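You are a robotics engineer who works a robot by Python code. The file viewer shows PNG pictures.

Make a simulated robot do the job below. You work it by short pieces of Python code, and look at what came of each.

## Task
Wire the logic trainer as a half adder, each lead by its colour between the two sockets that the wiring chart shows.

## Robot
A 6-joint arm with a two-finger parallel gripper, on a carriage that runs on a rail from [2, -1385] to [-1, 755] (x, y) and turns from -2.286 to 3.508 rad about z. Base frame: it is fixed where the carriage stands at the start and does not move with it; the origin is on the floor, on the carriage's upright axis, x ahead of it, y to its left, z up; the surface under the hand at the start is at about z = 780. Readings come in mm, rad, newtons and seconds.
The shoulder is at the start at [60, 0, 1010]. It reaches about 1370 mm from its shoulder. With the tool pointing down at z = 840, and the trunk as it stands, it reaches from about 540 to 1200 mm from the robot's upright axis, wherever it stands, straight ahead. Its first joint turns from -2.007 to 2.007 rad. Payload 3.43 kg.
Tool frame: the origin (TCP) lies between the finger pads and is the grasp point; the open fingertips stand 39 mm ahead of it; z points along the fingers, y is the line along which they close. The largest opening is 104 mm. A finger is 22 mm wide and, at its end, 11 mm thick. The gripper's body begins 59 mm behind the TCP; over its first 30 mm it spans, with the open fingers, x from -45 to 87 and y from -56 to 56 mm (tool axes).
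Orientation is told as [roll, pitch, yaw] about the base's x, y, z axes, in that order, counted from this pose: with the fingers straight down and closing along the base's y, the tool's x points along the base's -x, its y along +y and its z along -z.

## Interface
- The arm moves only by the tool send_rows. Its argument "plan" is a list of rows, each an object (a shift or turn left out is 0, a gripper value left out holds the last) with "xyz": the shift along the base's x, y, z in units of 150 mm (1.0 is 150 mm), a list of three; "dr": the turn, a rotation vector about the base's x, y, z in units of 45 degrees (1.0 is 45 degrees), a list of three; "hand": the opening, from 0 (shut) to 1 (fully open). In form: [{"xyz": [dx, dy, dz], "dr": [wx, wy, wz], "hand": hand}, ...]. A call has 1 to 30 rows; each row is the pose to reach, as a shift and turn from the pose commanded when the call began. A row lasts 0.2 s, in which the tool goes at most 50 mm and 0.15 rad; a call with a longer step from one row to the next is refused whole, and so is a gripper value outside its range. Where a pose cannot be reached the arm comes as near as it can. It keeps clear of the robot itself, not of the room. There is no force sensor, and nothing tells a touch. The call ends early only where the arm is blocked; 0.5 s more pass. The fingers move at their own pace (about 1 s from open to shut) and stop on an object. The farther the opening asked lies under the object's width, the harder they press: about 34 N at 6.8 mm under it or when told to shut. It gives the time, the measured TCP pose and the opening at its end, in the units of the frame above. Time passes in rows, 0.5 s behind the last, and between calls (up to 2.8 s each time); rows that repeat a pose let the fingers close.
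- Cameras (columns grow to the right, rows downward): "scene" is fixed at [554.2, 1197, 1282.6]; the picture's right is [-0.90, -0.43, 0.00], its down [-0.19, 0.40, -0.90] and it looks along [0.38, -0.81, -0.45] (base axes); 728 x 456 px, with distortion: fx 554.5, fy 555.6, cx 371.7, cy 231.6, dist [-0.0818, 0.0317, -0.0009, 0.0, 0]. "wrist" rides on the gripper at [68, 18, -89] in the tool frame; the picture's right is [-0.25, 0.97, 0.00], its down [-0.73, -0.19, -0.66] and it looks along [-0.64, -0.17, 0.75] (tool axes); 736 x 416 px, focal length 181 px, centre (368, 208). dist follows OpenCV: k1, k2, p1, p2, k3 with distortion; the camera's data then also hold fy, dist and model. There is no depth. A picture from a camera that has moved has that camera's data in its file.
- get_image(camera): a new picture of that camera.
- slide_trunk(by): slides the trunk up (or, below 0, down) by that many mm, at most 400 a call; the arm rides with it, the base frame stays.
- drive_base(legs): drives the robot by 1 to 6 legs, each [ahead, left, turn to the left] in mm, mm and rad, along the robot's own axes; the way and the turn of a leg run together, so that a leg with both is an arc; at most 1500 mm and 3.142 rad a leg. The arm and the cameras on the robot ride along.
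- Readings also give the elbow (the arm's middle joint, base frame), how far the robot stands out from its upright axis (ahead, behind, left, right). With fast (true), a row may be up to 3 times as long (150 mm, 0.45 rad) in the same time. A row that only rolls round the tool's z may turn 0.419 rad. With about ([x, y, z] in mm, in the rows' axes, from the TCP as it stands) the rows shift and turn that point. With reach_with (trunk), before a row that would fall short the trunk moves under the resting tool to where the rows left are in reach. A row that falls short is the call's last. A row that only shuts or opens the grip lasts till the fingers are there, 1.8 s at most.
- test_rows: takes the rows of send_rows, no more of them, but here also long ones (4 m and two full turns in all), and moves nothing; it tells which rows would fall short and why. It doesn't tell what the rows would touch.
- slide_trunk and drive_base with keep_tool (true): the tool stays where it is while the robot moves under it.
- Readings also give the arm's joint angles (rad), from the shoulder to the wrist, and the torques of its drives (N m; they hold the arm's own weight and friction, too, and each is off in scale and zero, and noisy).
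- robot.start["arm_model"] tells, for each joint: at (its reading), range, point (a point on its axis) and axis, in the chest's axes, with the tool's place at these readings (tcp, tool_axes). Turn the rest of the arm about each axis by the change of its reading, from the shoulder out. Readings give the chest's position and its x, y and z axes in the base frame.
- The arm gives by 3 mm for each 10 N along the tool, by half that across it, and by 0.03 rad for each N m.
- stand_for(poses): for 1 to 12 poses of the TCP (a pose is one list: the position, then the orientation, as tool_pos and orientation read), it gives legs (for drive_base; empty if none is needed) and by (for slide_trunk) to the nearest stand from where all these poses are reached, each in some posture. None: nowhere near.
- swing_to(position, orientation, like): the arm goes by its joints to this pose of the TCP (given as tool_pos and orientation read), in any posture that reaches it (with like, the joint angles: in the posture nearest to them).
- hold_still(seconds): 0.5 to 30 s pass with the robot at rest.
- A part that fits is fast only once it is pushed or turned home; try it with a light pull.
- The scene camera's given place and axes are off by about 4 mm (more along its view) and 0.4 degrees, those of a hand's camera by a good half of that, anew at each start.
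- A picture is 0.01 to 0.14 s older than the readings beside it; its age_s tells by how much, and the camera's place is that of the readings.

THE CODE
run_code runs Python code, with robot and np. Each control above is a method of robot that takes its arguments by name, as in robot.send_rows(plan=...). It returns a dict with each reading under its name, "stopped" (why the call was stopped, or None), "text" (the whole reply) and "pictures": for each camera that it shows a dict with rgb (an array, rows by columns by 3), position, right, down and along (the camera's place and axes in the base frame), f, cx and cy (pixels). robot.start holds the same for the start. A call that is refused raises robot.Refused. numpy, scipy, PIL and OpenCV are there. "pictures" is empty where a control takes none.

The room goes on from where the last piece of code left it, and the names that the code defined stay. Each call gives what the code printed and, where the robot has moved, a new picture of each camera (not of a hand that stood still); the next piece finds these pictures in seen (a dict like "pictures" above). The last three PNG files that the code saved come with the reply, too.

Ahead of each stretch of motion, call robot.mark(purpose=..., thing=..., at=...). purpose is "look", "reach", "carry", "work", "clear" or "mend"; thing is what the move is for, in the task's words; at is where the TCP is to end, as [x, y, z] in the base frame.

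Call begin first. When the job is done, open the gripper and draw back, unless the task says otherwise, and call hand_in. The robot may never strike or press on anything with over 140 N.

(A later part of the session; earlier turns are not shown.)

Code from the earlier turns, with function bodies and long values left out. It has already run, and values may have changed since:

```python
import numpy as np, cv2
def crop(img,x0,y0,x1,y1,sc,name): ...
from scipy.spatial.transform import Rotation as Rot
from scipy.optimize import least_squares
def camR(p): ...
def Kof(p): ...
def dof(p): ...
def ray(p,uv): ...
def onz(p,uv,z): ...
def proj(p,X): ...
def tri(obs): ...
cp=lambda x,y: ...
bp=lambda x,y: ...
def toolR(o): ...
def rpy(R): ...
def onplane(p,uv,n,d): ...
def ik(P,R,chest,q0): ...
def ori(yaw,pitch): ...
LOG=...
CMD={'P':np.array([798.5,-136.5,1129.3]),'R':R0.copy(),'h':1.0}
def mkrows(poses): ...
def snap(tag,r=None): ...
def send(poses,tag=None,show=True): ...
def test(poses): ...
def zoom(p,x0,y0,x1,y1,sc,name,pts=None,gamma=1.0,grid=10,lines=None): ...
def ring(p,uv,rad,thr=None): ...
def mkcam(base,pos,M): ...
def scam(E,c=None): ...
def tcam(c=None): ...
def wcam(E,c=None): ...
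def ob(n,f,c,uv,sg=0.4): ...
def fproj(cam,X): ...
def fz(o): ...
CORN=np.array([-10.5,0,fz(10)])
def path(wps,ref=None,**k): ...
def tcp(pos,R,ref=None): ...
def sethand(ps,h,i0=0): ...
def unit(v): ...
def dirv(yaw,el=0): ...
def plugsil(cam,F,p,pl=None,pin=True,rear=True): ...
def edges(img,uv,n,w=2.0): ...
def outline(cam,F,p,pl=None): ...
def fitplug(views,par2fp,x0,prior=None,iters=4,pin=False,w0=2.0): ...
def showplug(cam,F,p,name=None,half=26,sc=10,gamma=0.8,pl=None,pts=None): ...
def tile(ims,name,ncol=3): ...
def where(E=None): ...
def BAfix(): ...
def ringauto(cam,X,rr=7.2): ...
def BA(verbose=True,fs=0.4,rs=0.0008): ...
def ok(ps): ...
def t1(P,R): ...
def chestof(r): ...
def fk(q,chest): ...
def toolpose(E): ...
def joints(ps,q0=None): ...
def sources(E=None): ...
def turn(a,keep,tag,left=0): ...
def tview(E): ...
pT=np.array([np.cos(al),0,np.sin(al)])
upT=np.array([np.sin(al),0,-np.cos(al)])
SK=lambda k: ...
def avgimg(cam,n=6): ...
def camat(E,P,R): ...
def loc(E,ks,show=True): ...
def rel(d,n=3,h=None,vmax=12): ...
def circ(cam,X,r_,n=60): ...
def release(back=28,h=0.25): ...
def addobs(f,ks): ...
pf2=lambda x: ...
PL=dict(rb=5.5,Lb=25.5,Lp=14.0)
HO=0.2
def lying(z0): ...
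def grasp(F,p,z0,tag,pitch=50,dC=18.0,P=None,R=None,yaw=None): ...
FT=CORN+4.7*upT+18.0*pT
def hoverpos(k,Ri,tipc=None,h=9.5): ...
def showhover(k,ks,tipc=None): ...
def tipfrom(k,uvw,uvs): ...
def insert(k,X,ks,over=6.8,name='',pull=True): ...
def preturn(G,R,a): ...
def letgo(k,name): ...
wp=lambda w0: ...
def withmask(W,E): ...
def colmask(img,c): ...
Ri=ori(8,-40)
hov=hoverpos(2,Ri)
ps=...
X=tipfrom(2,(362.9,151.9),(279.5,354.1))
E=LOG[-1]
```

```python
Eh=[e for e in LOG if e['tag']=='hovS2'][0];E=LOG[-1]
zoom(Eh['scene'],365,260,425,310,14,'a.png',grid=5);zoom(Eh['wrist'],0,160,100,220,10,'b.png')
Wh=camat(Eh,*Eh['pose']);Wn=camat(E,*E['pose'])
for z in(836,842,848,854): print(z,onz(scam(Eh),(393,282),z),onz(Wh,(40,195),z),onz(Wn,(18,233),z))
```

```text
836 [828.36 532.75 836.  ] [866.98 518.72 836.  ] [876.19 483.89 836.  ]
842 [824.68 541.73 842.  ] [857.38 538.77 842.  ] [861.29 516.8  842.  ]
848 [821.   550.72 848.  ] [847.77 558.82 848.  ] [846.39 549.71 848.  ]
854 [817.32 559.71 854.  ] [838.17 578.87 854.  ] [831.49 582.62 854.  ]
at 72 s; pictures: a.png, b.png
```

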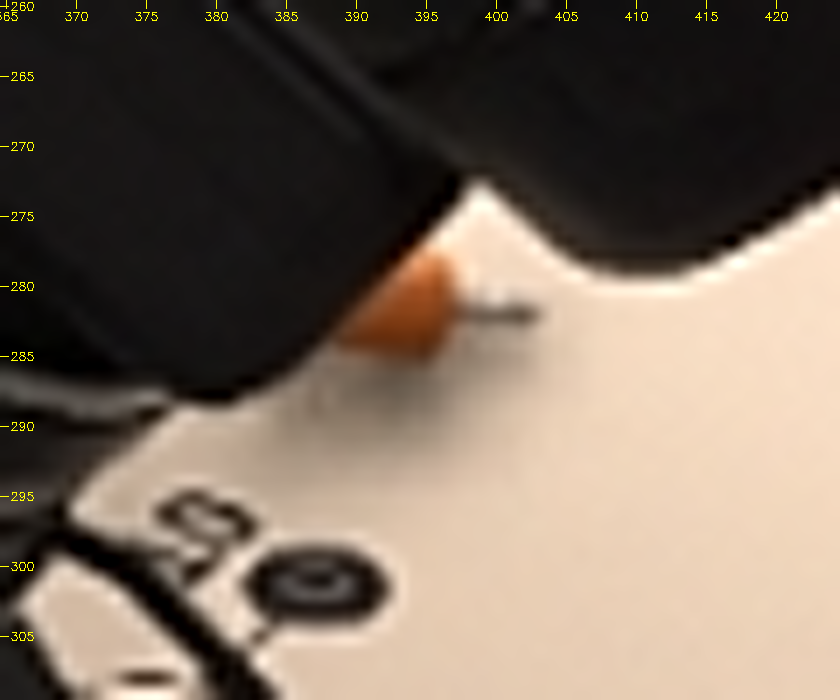

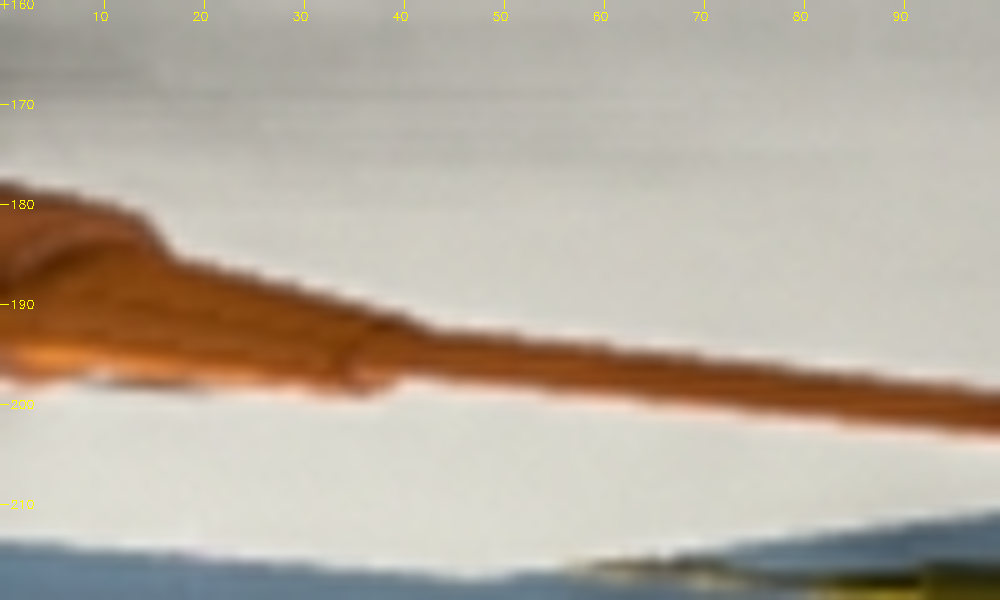

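```python
F0=np.array([825,531,836.]);p0=dirv(np.radians(228),np.radians(-15))
Rg=ori(48,35);tg=F0-p0*18-[0,0,4.5]
c=CMD['P']+CMD['R']@CORN
ps=sethand(path([(c-CMD['R'][:,2]*35,CMD['R'].copy(),HO),([845,715,925],ori(14,-20),HO),([836,600,915],ori(38,20),HO),(tg+[3,-1,30],Rg,HO)],vmax=38),HO);joints(ps)
if ok(ps):
    letgo(2,'orange')
    robot.mark(purpose='reach',thing='orange lead, second plug',at=tcp(tg,Rg))
    send(ps,'hovO2');where();E=LOG[-1];P,R=loc(E,[3,4,8,9,10,11,12,13,14,15])
    W=withmask(camat(E,P,R),E);Sc=scam(E)
    tile([showplug(W,F0,p0,half=35,sc=10),showplug(Sc,F0,p0,half=25,sc=14)],'b.png')
```

```text
n 17 max step [0.03 0.04 0.05 0.33 0.13 0.36] q6 0.45 1.63 q1 -0.244 -0.037 end [-0.04  1.13  0.98 -0.13  1.63 -0.2 ]
hovO2 t 79.2 pos [842.0, 547.8, 889.5] err [-0.28  1.94 -0.62] rerr mrad [ 1.02 -3.14 -4.61] open 20.2 q [-0.038, 1.131, 0.0, 0.976, -0.131, 1.628, -0.194] tq [-2.17, -85.3, -3.09, -12.06, 0.21, 1.21, 0.39] chest [0.4, 0.2, 1010.2]
corner [839.6  545.16 865.31] act-cmd [-0.03  2.24 -0.85] rot [ 2.03 -3.73 -3.54]
  S 4 [641.61 277.86] [ 1.15 -0.06] 0.06 7.47 True
  S 10 [416.6  191.47] [1.31 0.1 ] 0.05 7.33 True
  S 11 [548.44 223.03] [1.13 0.02] 0.05 7.38 True
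  S 12 [586.26 193.85] [1.17 0.05] 0.04 7.4 True
  S 13 [483.4  127.37] [1.35 0.32] 0.03 7.34 True
  S 14 [323.43 170.93] [1.62 0.16] 0.05 7.21 True
  S 15 [394.79  89.62] [1.68 0.51] 0.03 7.31 True
  loc corr [-0.51 -0.04 -0.07] [ 0.68 -1.16  0.65] cost 3.7
at 79 s; pictures: scene, wrist, b.png
```

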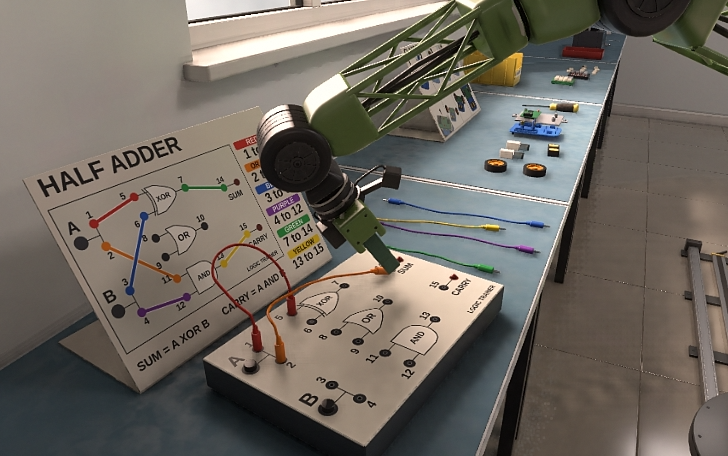

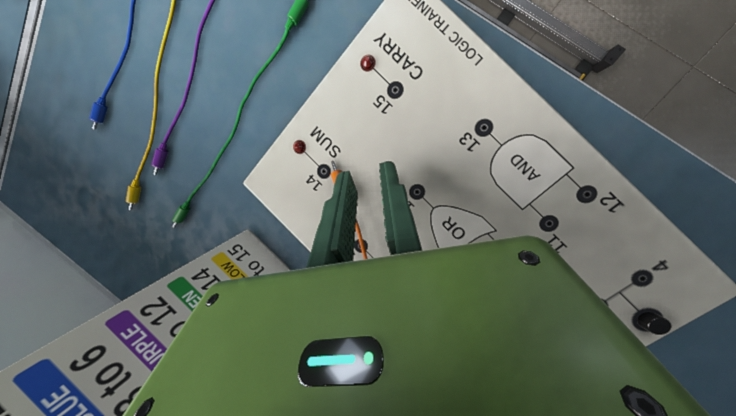

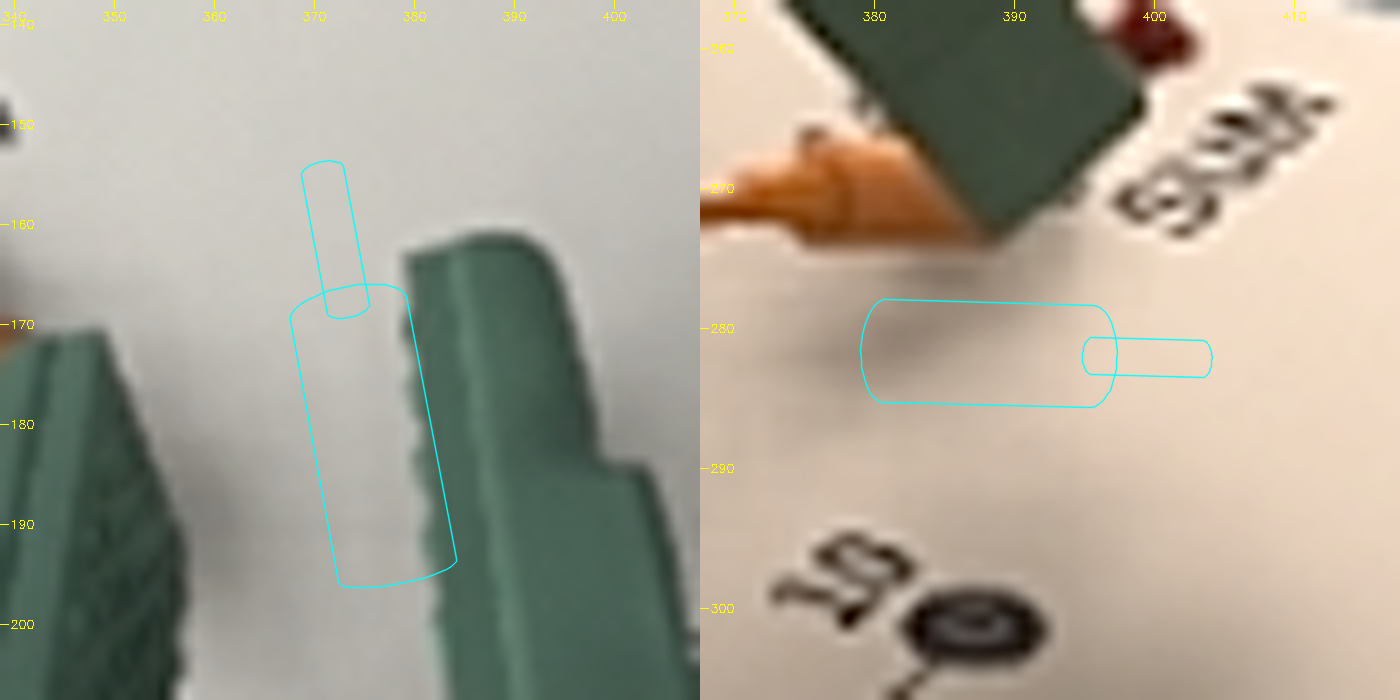

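```python
zoom(W,310,145,390,265,9,'a.png',grid=5);zoom(Sc,345,250,405,290,18,'b.png',grid=5)
a=onz(W,(336,173),836);b=onz(Sc,(376.5,270.3),842);print(a,b,np.linalg.norm(a-b),np.degrees(np.arctan2(*(a-b)[[1,0]])))
```

```text
[849.2  503.62 836.  ] [861.37 520.91 842.  ] 21.97366366957569 -125.14839136424236
at 79 s; pictures: a.png, b.png
```

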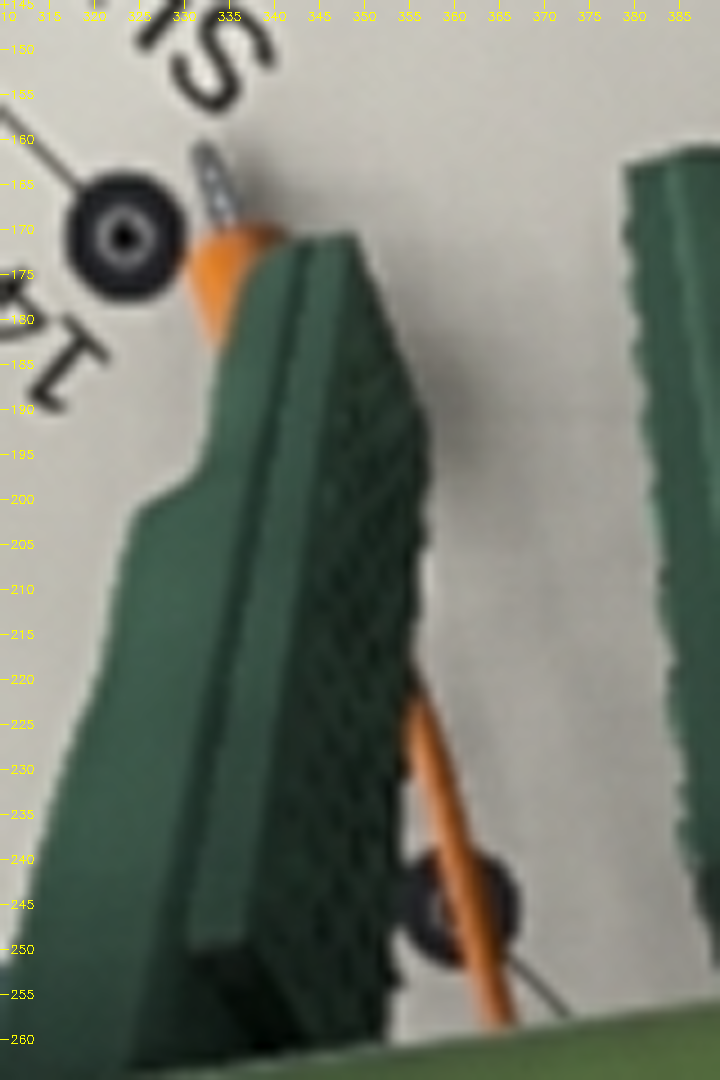

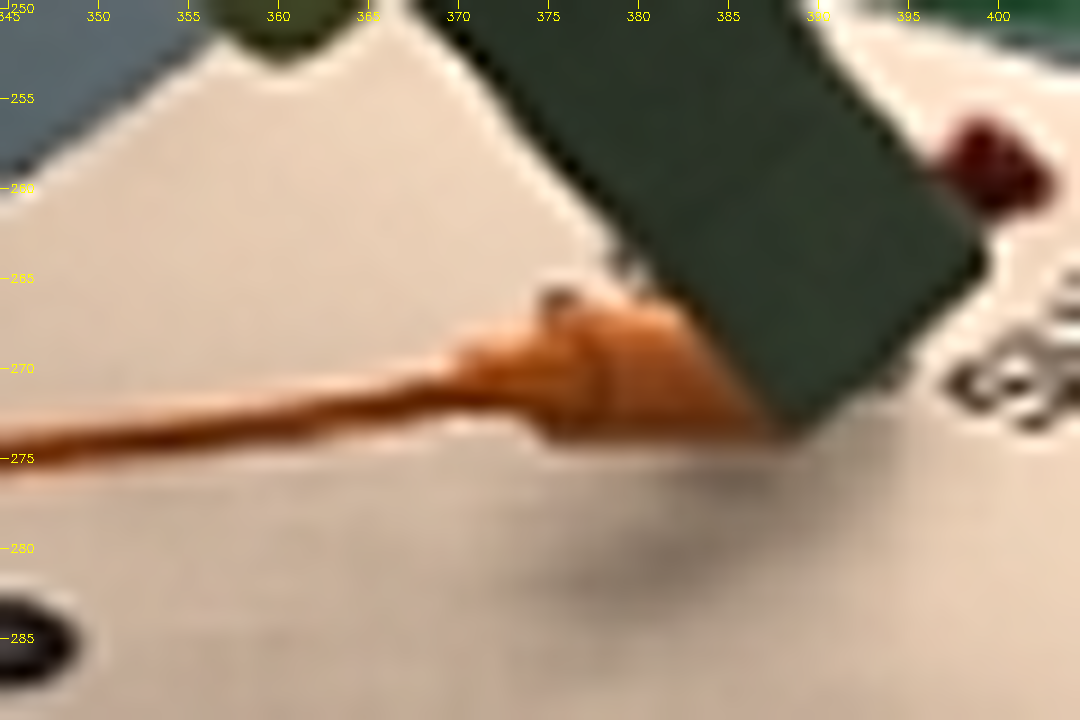

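```python
def res(x):
    F=x[:3];p=dirv(x[3],x[4]);d=fproj(Sc,F)[0]-fproj(Sc,F-p*25.5)[0]
    return np.r_[(fproj(W,F+p*12.5)[0]-(332.3,161.6))/0.4,(fproj(W,F)[0]-(335.8,172.5))/0.7,(fproj(Sc,F-p*25.5)[0]-(376.3,270.4))/0.4,(d[1]-0.1)/0.5,(F[2]-835.5)/0.7]
o=least_squares(res,[849,503,836,np.radians(235),-0.25]);x=o.x;F=x[:3];p=dirv(x[3],x[4]);print(F,np.degrees(x[3:]),o.fun)
im=[showplug(W,F,p,half=35,sc=9),showplug(Sc,F,p,half=25,sc=12)]
def gpose(F,p,z0,dC=18.0):
    yw=np.degrees(np.arctan2(p[1],p[0]))%360-180;el=np.degrees(np.arcsin(p[2]));Rg=ori(yw,50+el)
    tg=F-p*dC-4.7*(Rg@upT);tg[2]=max(tg[2],z0+0.9);return tg,Rg
tg,Rg=gpose(F,p,830.1);off=(P+R@CORN)-(CMD['P']+CMD['R']@CORN)
ps=sethand(path([(tg-off+[0,0,19],Rg,HO)],vmax=14,nmin=4),HO);joints(ps)
robot.mark(purpose='reach',thing='orange lead, second plug',at=tcp(tg,Rg))
if ok(ps):
    send(ps,'hovO2b');where();E=LOG[-1];P,R=loc(E,[4,10,11,12,13,15])
    W=withmask(camat(E,P,R),E);Sc=scam(E)
    tile(im+[showplug(W,F,p,half=35,sc=9),showplug(Sc,F,p,half=25,sc=12)],'b.png',2)
```

```text
[848.65 503.11 835.44] [240.81 -19.3 ] [-0.17  0.1   0.39 -0.35 -0.18 -0.12 -0.04 -0.09]
n 4 max step [0.   0.01 0.03 0.03 0.06 0.06] q6 1.46 1.63 q1 -0.038 -0.027 end [-0.03  1.09  1.08 -0.23  1.46 -0.38]
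hovO2b t 80.5 pos [857.3, 522.1, 881.2] err [-0.78  1.99  0.86] rerr mrad [-0.26  2.11 -0.43] open 20.2 q [-0.028, 1.093, 0.0, 1.077, -0.23, 1.463, -0.38] tq [-2.42, -83.54, -3.86, -12.54, -0.14, 1.28, 0.35] chest [0.3, 0.2, 1010.2]
corner [856.16 519.56 855.78] act-cmd [-0.87  1.33 -0.37] rot [ 1.38  2.27 -1.18]
  S 10 [448.12 208.62] [0.89 0.37] 0.04 7.36 True
  S 11 [567.44 268.13] [0.34 0.35] 0.07 7.57 True
  S 12 [613.2  248.87] [0.63 0.32] 0.04 7.46 True
  S 13 [537.04 158.96] [0.82 0.66] 0.04 7.36 True
  S 15 [455.65  93.15] [1.19 1.09] 0.03 7.34 True
  loc corr [ 0.01 -0.1   0.23] [ 0.4  -1.01  0.49] cost 3.6
at 81 s; pictures: scene, wrist, b.png
```

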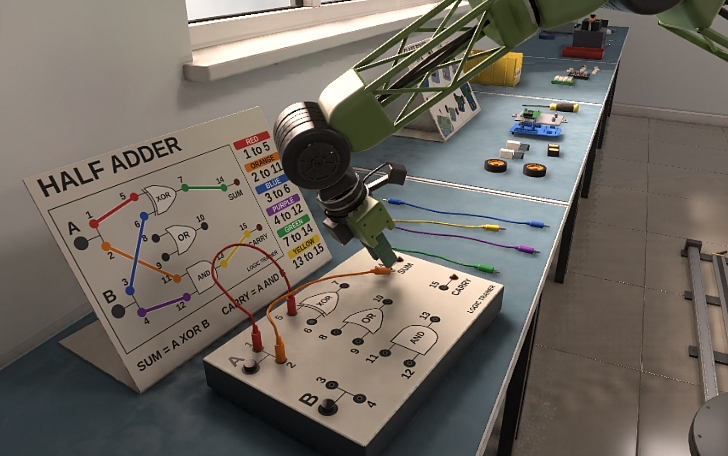

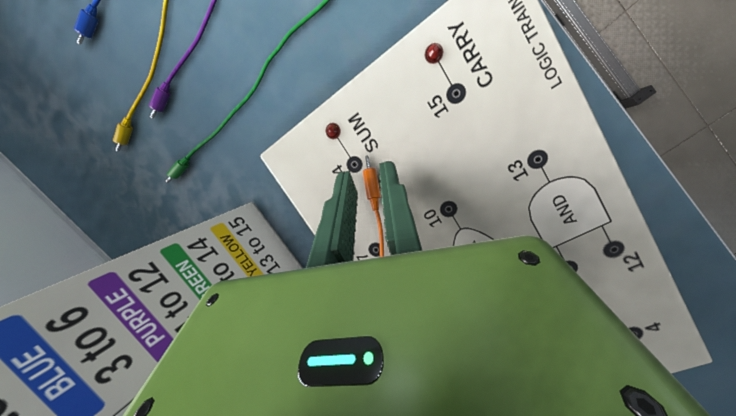

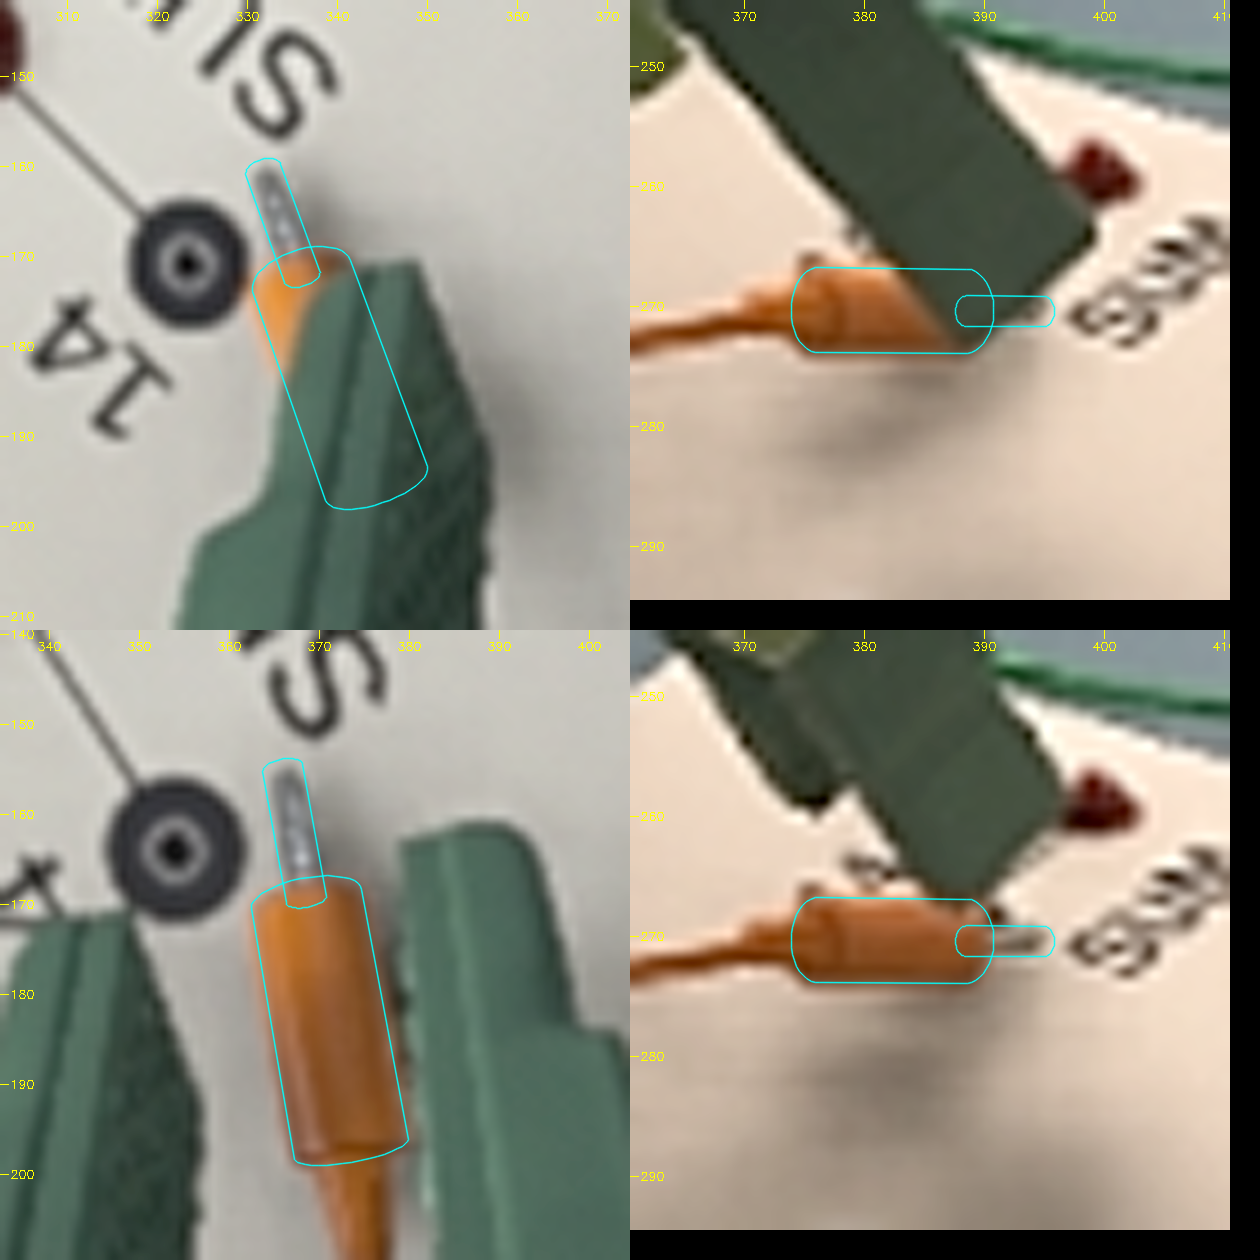

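```python
pf3=lambda x:(x[:3].copy(),dirv(x[3],x[4]),PL)
x2,er=fitplug([W,Sc],pf3,x,prior=lambda y:[(y[2]-835.4)/0.4,(y[4]-x[4])/0.03],w0=1.5);F,p,_=pf3(x2);print(F,np.degrees(x2[3:]),er)
def grasp(F,p,z0,tag,dC=18.0):
    P,R=LOG[-1].get('pose') or toolpose(LOG[-1])
    off=(P+R@CORN)-(CMD['P']+CMD['R']@CORN);tg,Rg=gpose(F,p,z0,dC)
    ps=sethand(path([(tg-off,Rg,CMD['h'])],vmax=13,nmin=4),HO);ps.append((ps[-1][0],ps[-1][1],HO))
    if not ok(ps): return
    send(ps,None,show=False);r=send([(CMD['P'],CMD['R'],0.0)],tag);where();print('target',tg,'off',off);return r
r=grasp(F,p,830.1,'gripO2')
E=LOG[-1];P,R=loc(E,[10,11,12,13,15],False);print('corner',P+R@CORN)
tile([showplug(tview(E),FT,pT,half=28,sc=11),showplug(scam(E),P+R@FT,R@pT,half=25,sc=12)],'a.png')
```

```text
[848.75 503.48 835.02] [238.65 -18.8 ] 0.2953379240595859
gripO2 t 82.6 pos [859.9, 522.9, 860.2] err [-0.19  1.88 -0.23] rerr mrad [-2.65 -1.39  0.89] open 11.8 q [-0.024, 1.122, 0.0, 1.056, -0.22, 1.47, -0.351] tq [0.37, -84.41, -4.53, -11.04, 0.28, 1.44, 0.4] chest [0.3, 0.2, 1010.2]
corner [858.75 520.47 835.35] act-cmd [-0.12  1.47 -0.91] rot [-0.88 -1.28  0.92]
target [858.4  519.32 836.37] off [-0.47  0.32  0.11]
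corner [859.43 519.34 835.59]
at 83 s; pictures: scene, wrist, a.png
```

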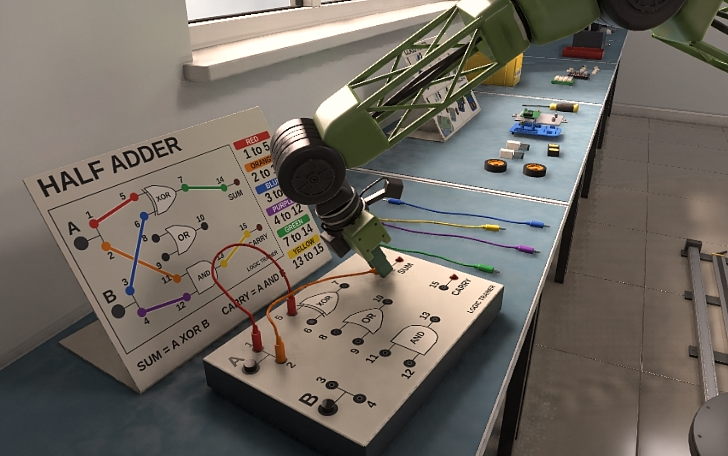

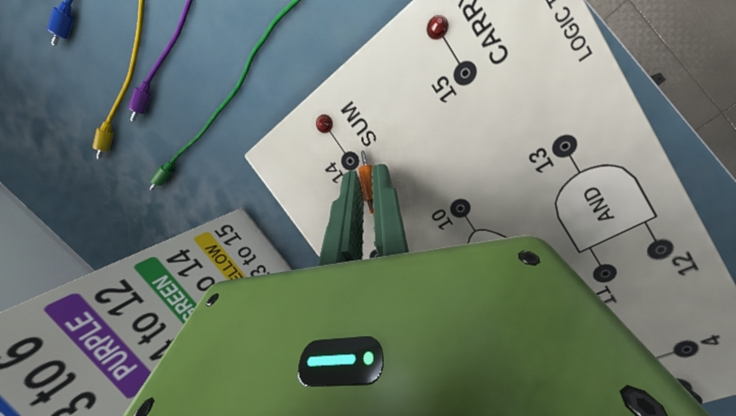

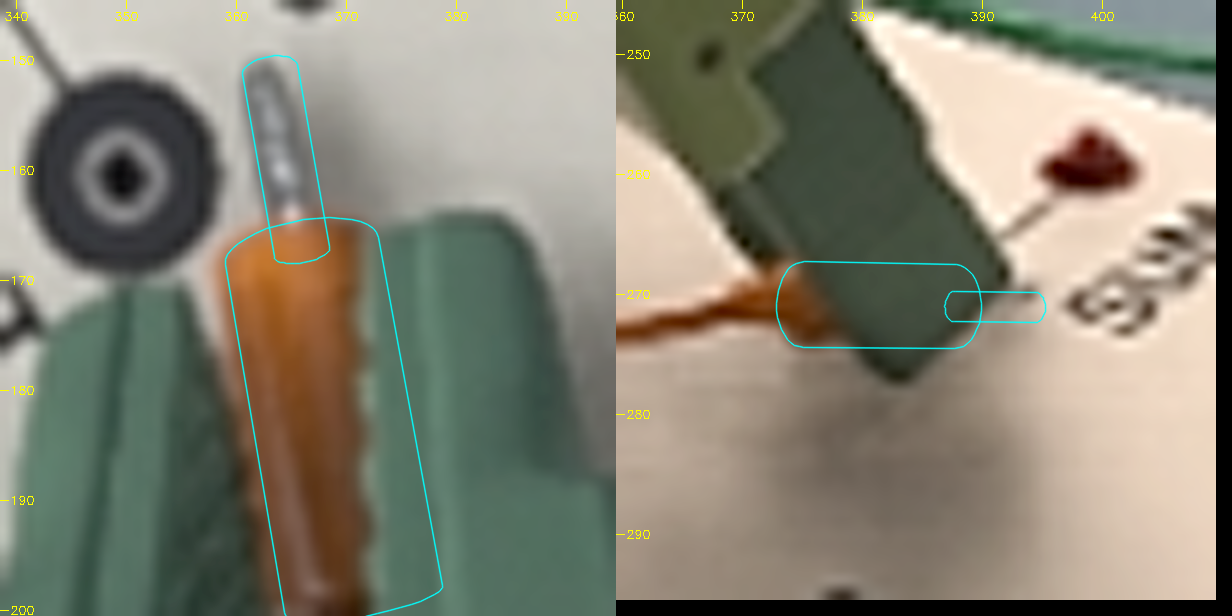

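```python
Ri=ori(10,-40);hov=hoverpos(11,Ri)
c=CMD['P']+CMD['R']@CORN
ps=path([(c+[-4,10,30],ori(56,29),0),([795,600,912],ori(32,6),0),([770,672,918],ori(16,-25),0),(hov+[-2,-1,16],ori(10,-39),0),(hov,Ri,0)],vmax=32)
joints(ps)
robot.mark(purpose='carry',thing='orange lead, second plug to socket 11',at=tcp(hov-[0,0,22],Ri))
if ok(ps):
    r=send(ps,'hovS11');where();showhover(11,[3,4,6,7,8,9,10,11,12,13])
```

```text
n 18 max step [0.03 0.04 0.07 0.42 0.14 0.47] q6 0.34 1.47 q1 -0.262 -0.024 end [-0.26  0.89  1.7  -1.64  0.4   2.18]
hovS11 t 86.9 pos [756.6, 682.6, 879.9] err [-0.96  0.67 -0.63] rerr mrad [ 6.02  1.18 -0.39] open 11.8 q [-0.264, 0.887, 0.0, 1.696, -1.642, 0.401, 2.187] tq [-1.19, -75.04, -2.18, -8.17, -0.17, 1.23, 0.22] chest [0.2, 0.2, 1010.2]
corner [779.08 686.91 870.58] act-cmd [-0.26  1.14  0.07] rot [ 5.97  0.45 -0.45]
  S 3 [443.86 145.47] [0.87 0.11] 0.05 7.33 True
  S 4 [472.04 117.99] [1.51 0.1 ] 0.08 7.44 True
  S 7 [284.35 199.7 ] [ 0.23 -0.17] 0.08 7.65 True
  S 8 [344.9  177.27] [-9.27  0.38] 1.12 16.54 False
  S 9 [356.75 164.3 ] [0.58 0.01] 0.13 7.49 True
  S 10 [260.28 181.97] [ 0.45 -0.17] 0.09 7.5 True
  S 11 [360.4  141.87] [ 0.83 -0.03] 0.09 7.45 True
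  S 12 [365.7  109.47] [ 1.22 -0.06] 0.09 7.55 True
  S 13 [203.23 140.12] [ 0.6  -0.22] 0.07 7.57 True
  loc corr [-1.23 -0.46  0.32] [ 0.3  -0.63 -0.29] cost 2.9
nominal tip rel [0.04 0.66 9.28] px w [363.2  152.42] px s [384.55 347.02] axis [ 0.  0. -1.]
at 87 s; pictures: scene, wrist, a.png, b.png
```

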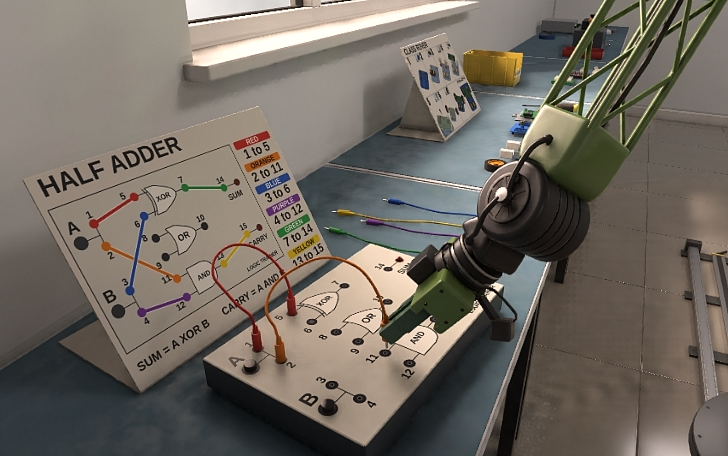

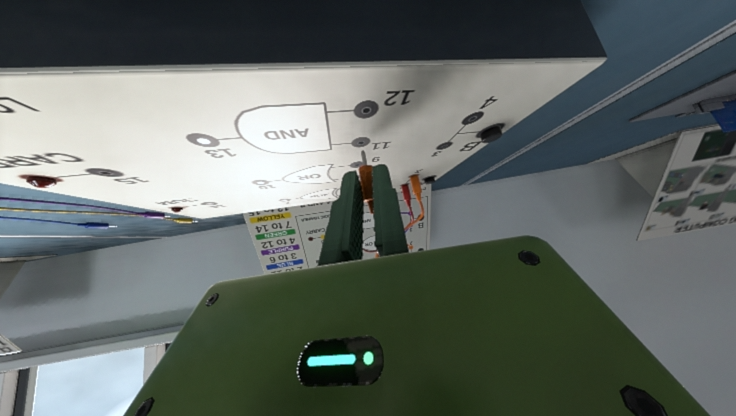

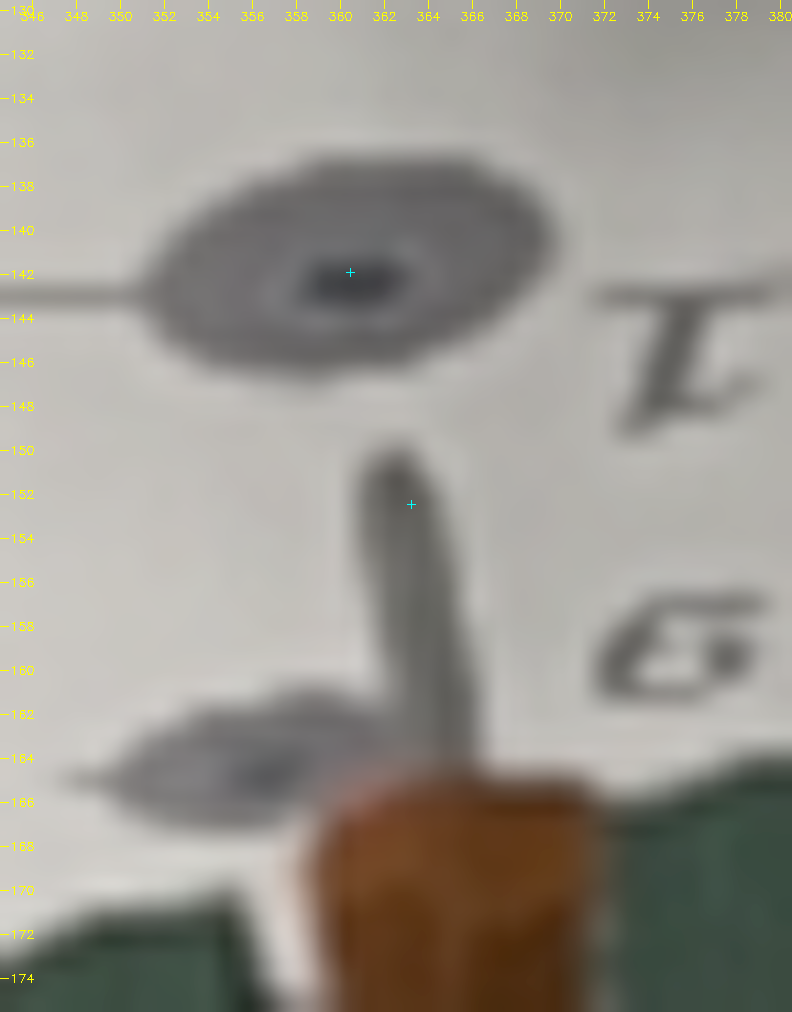

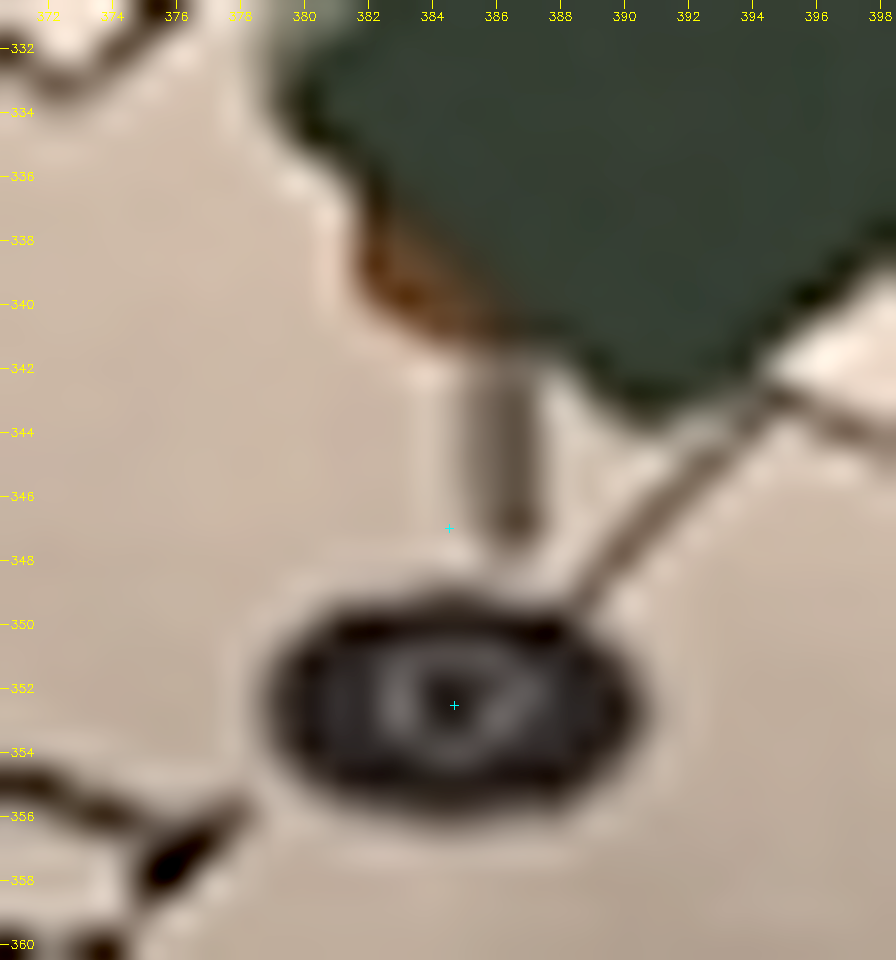

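```python
X=tipfrom(11,(362.5,151.5),(386.35,346.7))
E=LOG[-1];P,R=E['pose'];W=camat(E,P,R);Sc=scam(E)
ims=[]
for t in(0,3):
    pp=R@Rot.from_rotvec([0,np.radians(t),0]).apply(pT);Ff=X-pp*12.5
    pts=fproj(Sc,[Ff-pp*s_ for s_ in(25.5,36)])
    ims.append(zoom(Sc,368,300,404,356,16,None,grid=5,lines=outline(Sc,Ff,pp),pts=pts,gamma=0.7));print(pp)
ims.append(zoom(Sc,368,300,404,356,16,None,grid=5,gamma=0.7))
tile(ims,'a.png')
```

```text
tip rel [-2.23  0.03  9.86] [array([-0.12,  0.36]), array([0.04, 0.23])] tool [14.07 -0.37 40.85]
[ 0.  0. -1.]
[-0.05 -0.   -1.  ]
at 87 s; pictures: a.png
```

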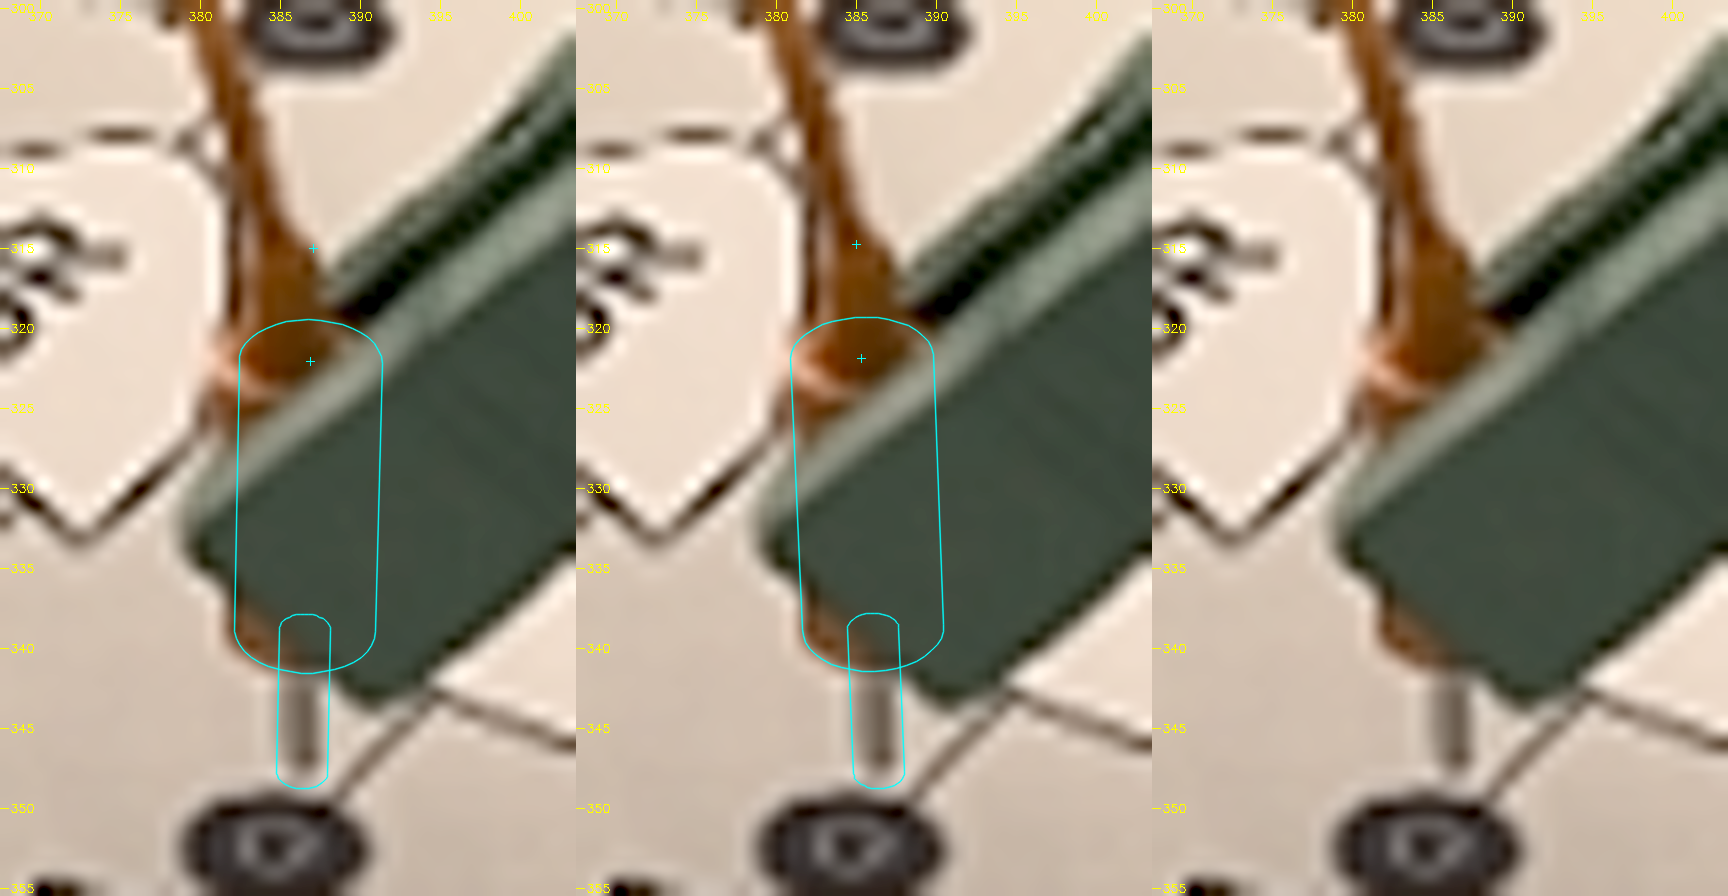

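```python
def align(k,X,tilt,h,tag):
    E=LOG[-1];P,R=E['pose'];tt=R.T@(X-P);Rn=CMD['R']@Rot.from_rotvec([0,np.radians(-tilt),0]).as_matrix()
    tgt=CMD['P']+CMD['R']@tt+(SK(k)+[0,0,h]-X)
    ps=path([(tgt,Rn,0)],ref=tt,nmin=3)
    if ok(ps): send(ps,tag);where()
    return tt
tt=align(11,X,3,7.5,'hovS11b');showhover(11,[3,4,7,10,11,12,13],tt)
```

```text
hovS11b t 88.0 pos [757.2, 682.5, 877.3] err [-0.53  0.96 -0.01] rerr mrad [ 0.46  1.6  -1.85] open 11.8 q [-0.269, 0.894, 0.0, 1.714, -1.782, 0.443, 2.327] tq [-1.5, -74.65, -4.59, -8.74, 0.42, 1.09, -0.01] chest [0.3, 0.2, 1010.2]
corner [779.32 685.82 867.5 ] act-cmd [-0.67  0.36 -0.95] rot [ 0.85  1.21 -1.33]
  S 3 [445.13 144.78] [-0.08 -0.48] 0.07 7.35 True
  S 4 [474.75 118.98] [ 0.24 -0.67] 0.06 7.4 True
  S 7 [283.26 197.59] [-0.72 -0.3 ] 0.07 7.38 True
  S 10 [258.72 182.28] [-0.92 -0.49] 0.1 7.36 True
  S 11 [360.78 143.5 ] [-0.48 -0.62] 0.08 7.54 True
  S 12 [366.8  113.37] [-0.48 -1.  ] 0.08 7.57 True
  S 13 [199.64 145.49] [-1.59 -0.97] 0.07 7.64 True
  loc corr [-0.44 -0.36  0.78] [0.72 0.27 0.22] cost 2.4
nominal tip rel [-0.02  0.    7.  ] px w [362.38 151.86] px s [384.78 348.18] axis [ 0.05  0.01 -1.  ]
at 88 s; pictures: scene, wrist, a.png, b.png
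```

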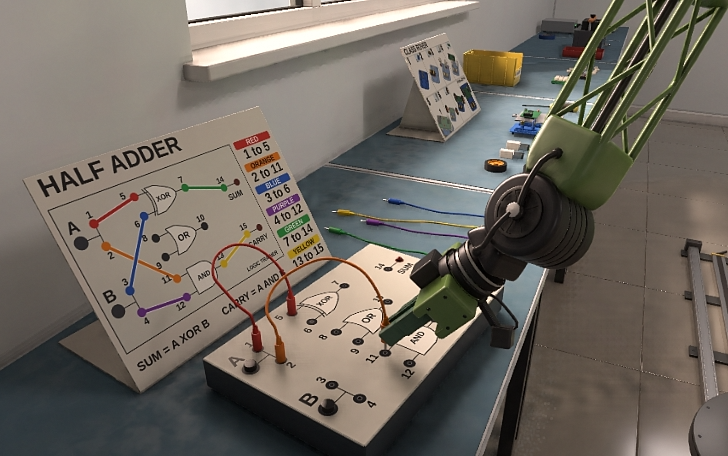

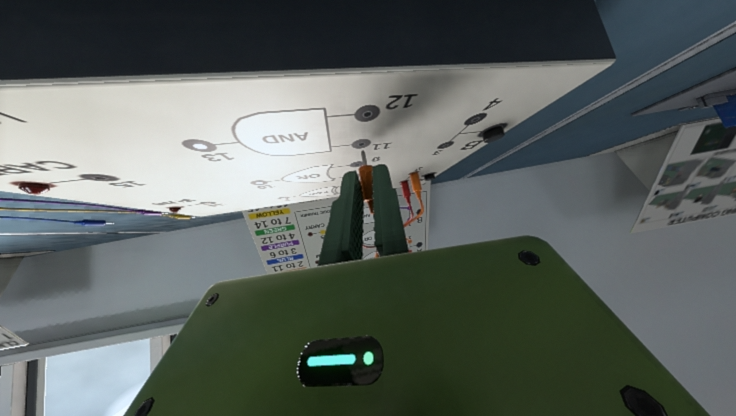

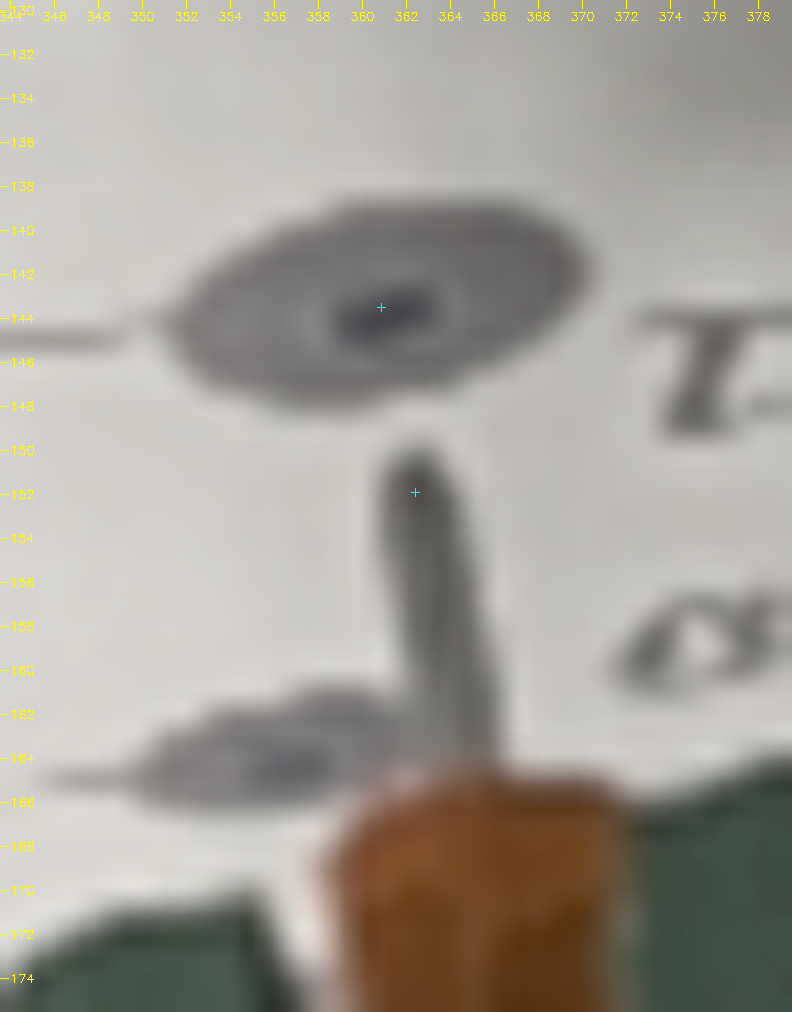

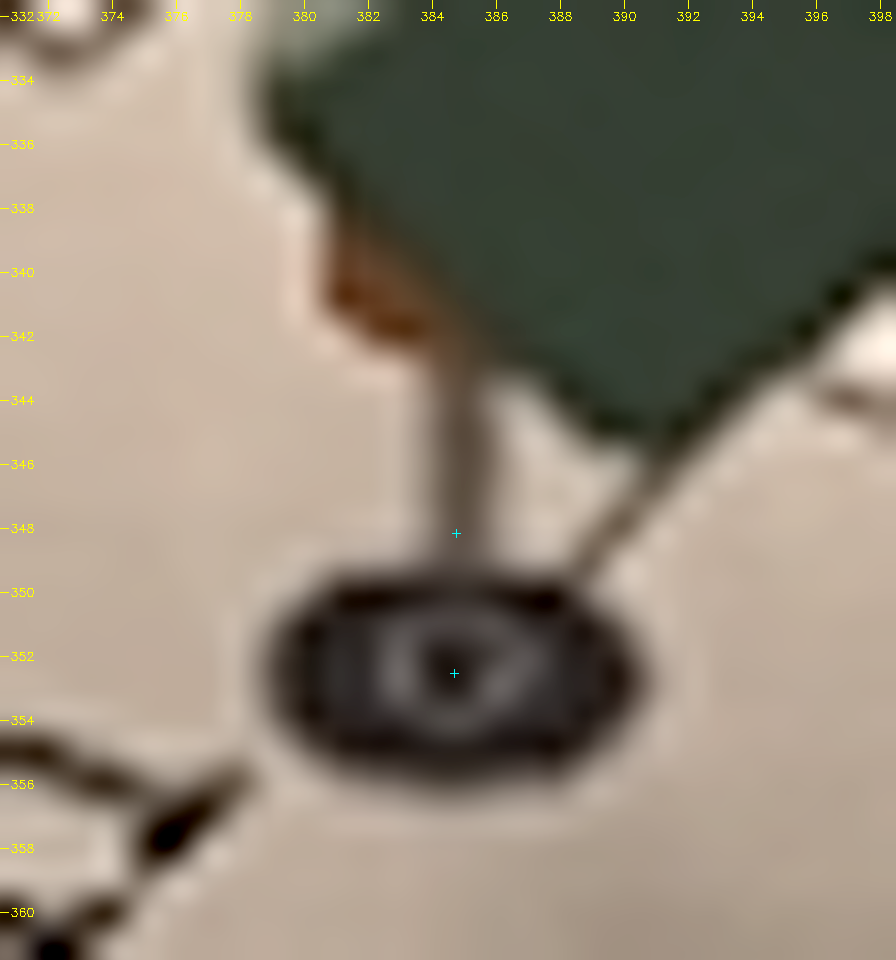

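```python
X=tipfrom(11,(362.5,151.5),(384.9,348.0))
insert(11,X,[3,4,7,10,12,13],name='orange')
```

```text
tip rel [-0.24 -0.01  7.09] [array([-0.13,  0.37]), array([0.03, 0.23])] tool [14.17 -0.35 40.63]
in11 t 89.6 pos [757.5, 682.7, 857.7] err [-0.46  1.15  6.88] rerr mrad [  3.24 -10.1   -2.16] open 11.8 q [-0.271, 0.92, 0.0, 1.717, -1.855, 0.457, 2.405] tq [-2.77, -58.68, -5.06, -2.63, 1.03, -1.01, 0.06] chest [-0.7, -1.1, 1010.5]
corner [778.92 686.06 847.86] act-cmd [-1.31  0.59  5.9 ] rot [ 3.8  -8.96 -1.11]
tip centre rel [  0.3    0.02 -12.44]
pull11 t 90.4 pos [757.9, 682.8, 857.9] err [-0.06  1.25 -1.52] rerr mrad [ 1.36  0.74 -2.17] open 11.8 q [-0.269, 0.916, 0.0, 1.716, -1.831, 0.449, 2.377] tq [-1.43, -79.48, -4.68, -10.1, -0.97, 1.55, 0.87] chest [1.2, 0.3, 1009.7]
corner [780.29 686.3  848.09] act-cmd [ 0.06  0.82 -2.47] rot [-0.24 -0.28  0.15]
tip centre rel [  0.21  -0.05 -12.37]
at 90 s; pictures: scene, wrist, a.png
```

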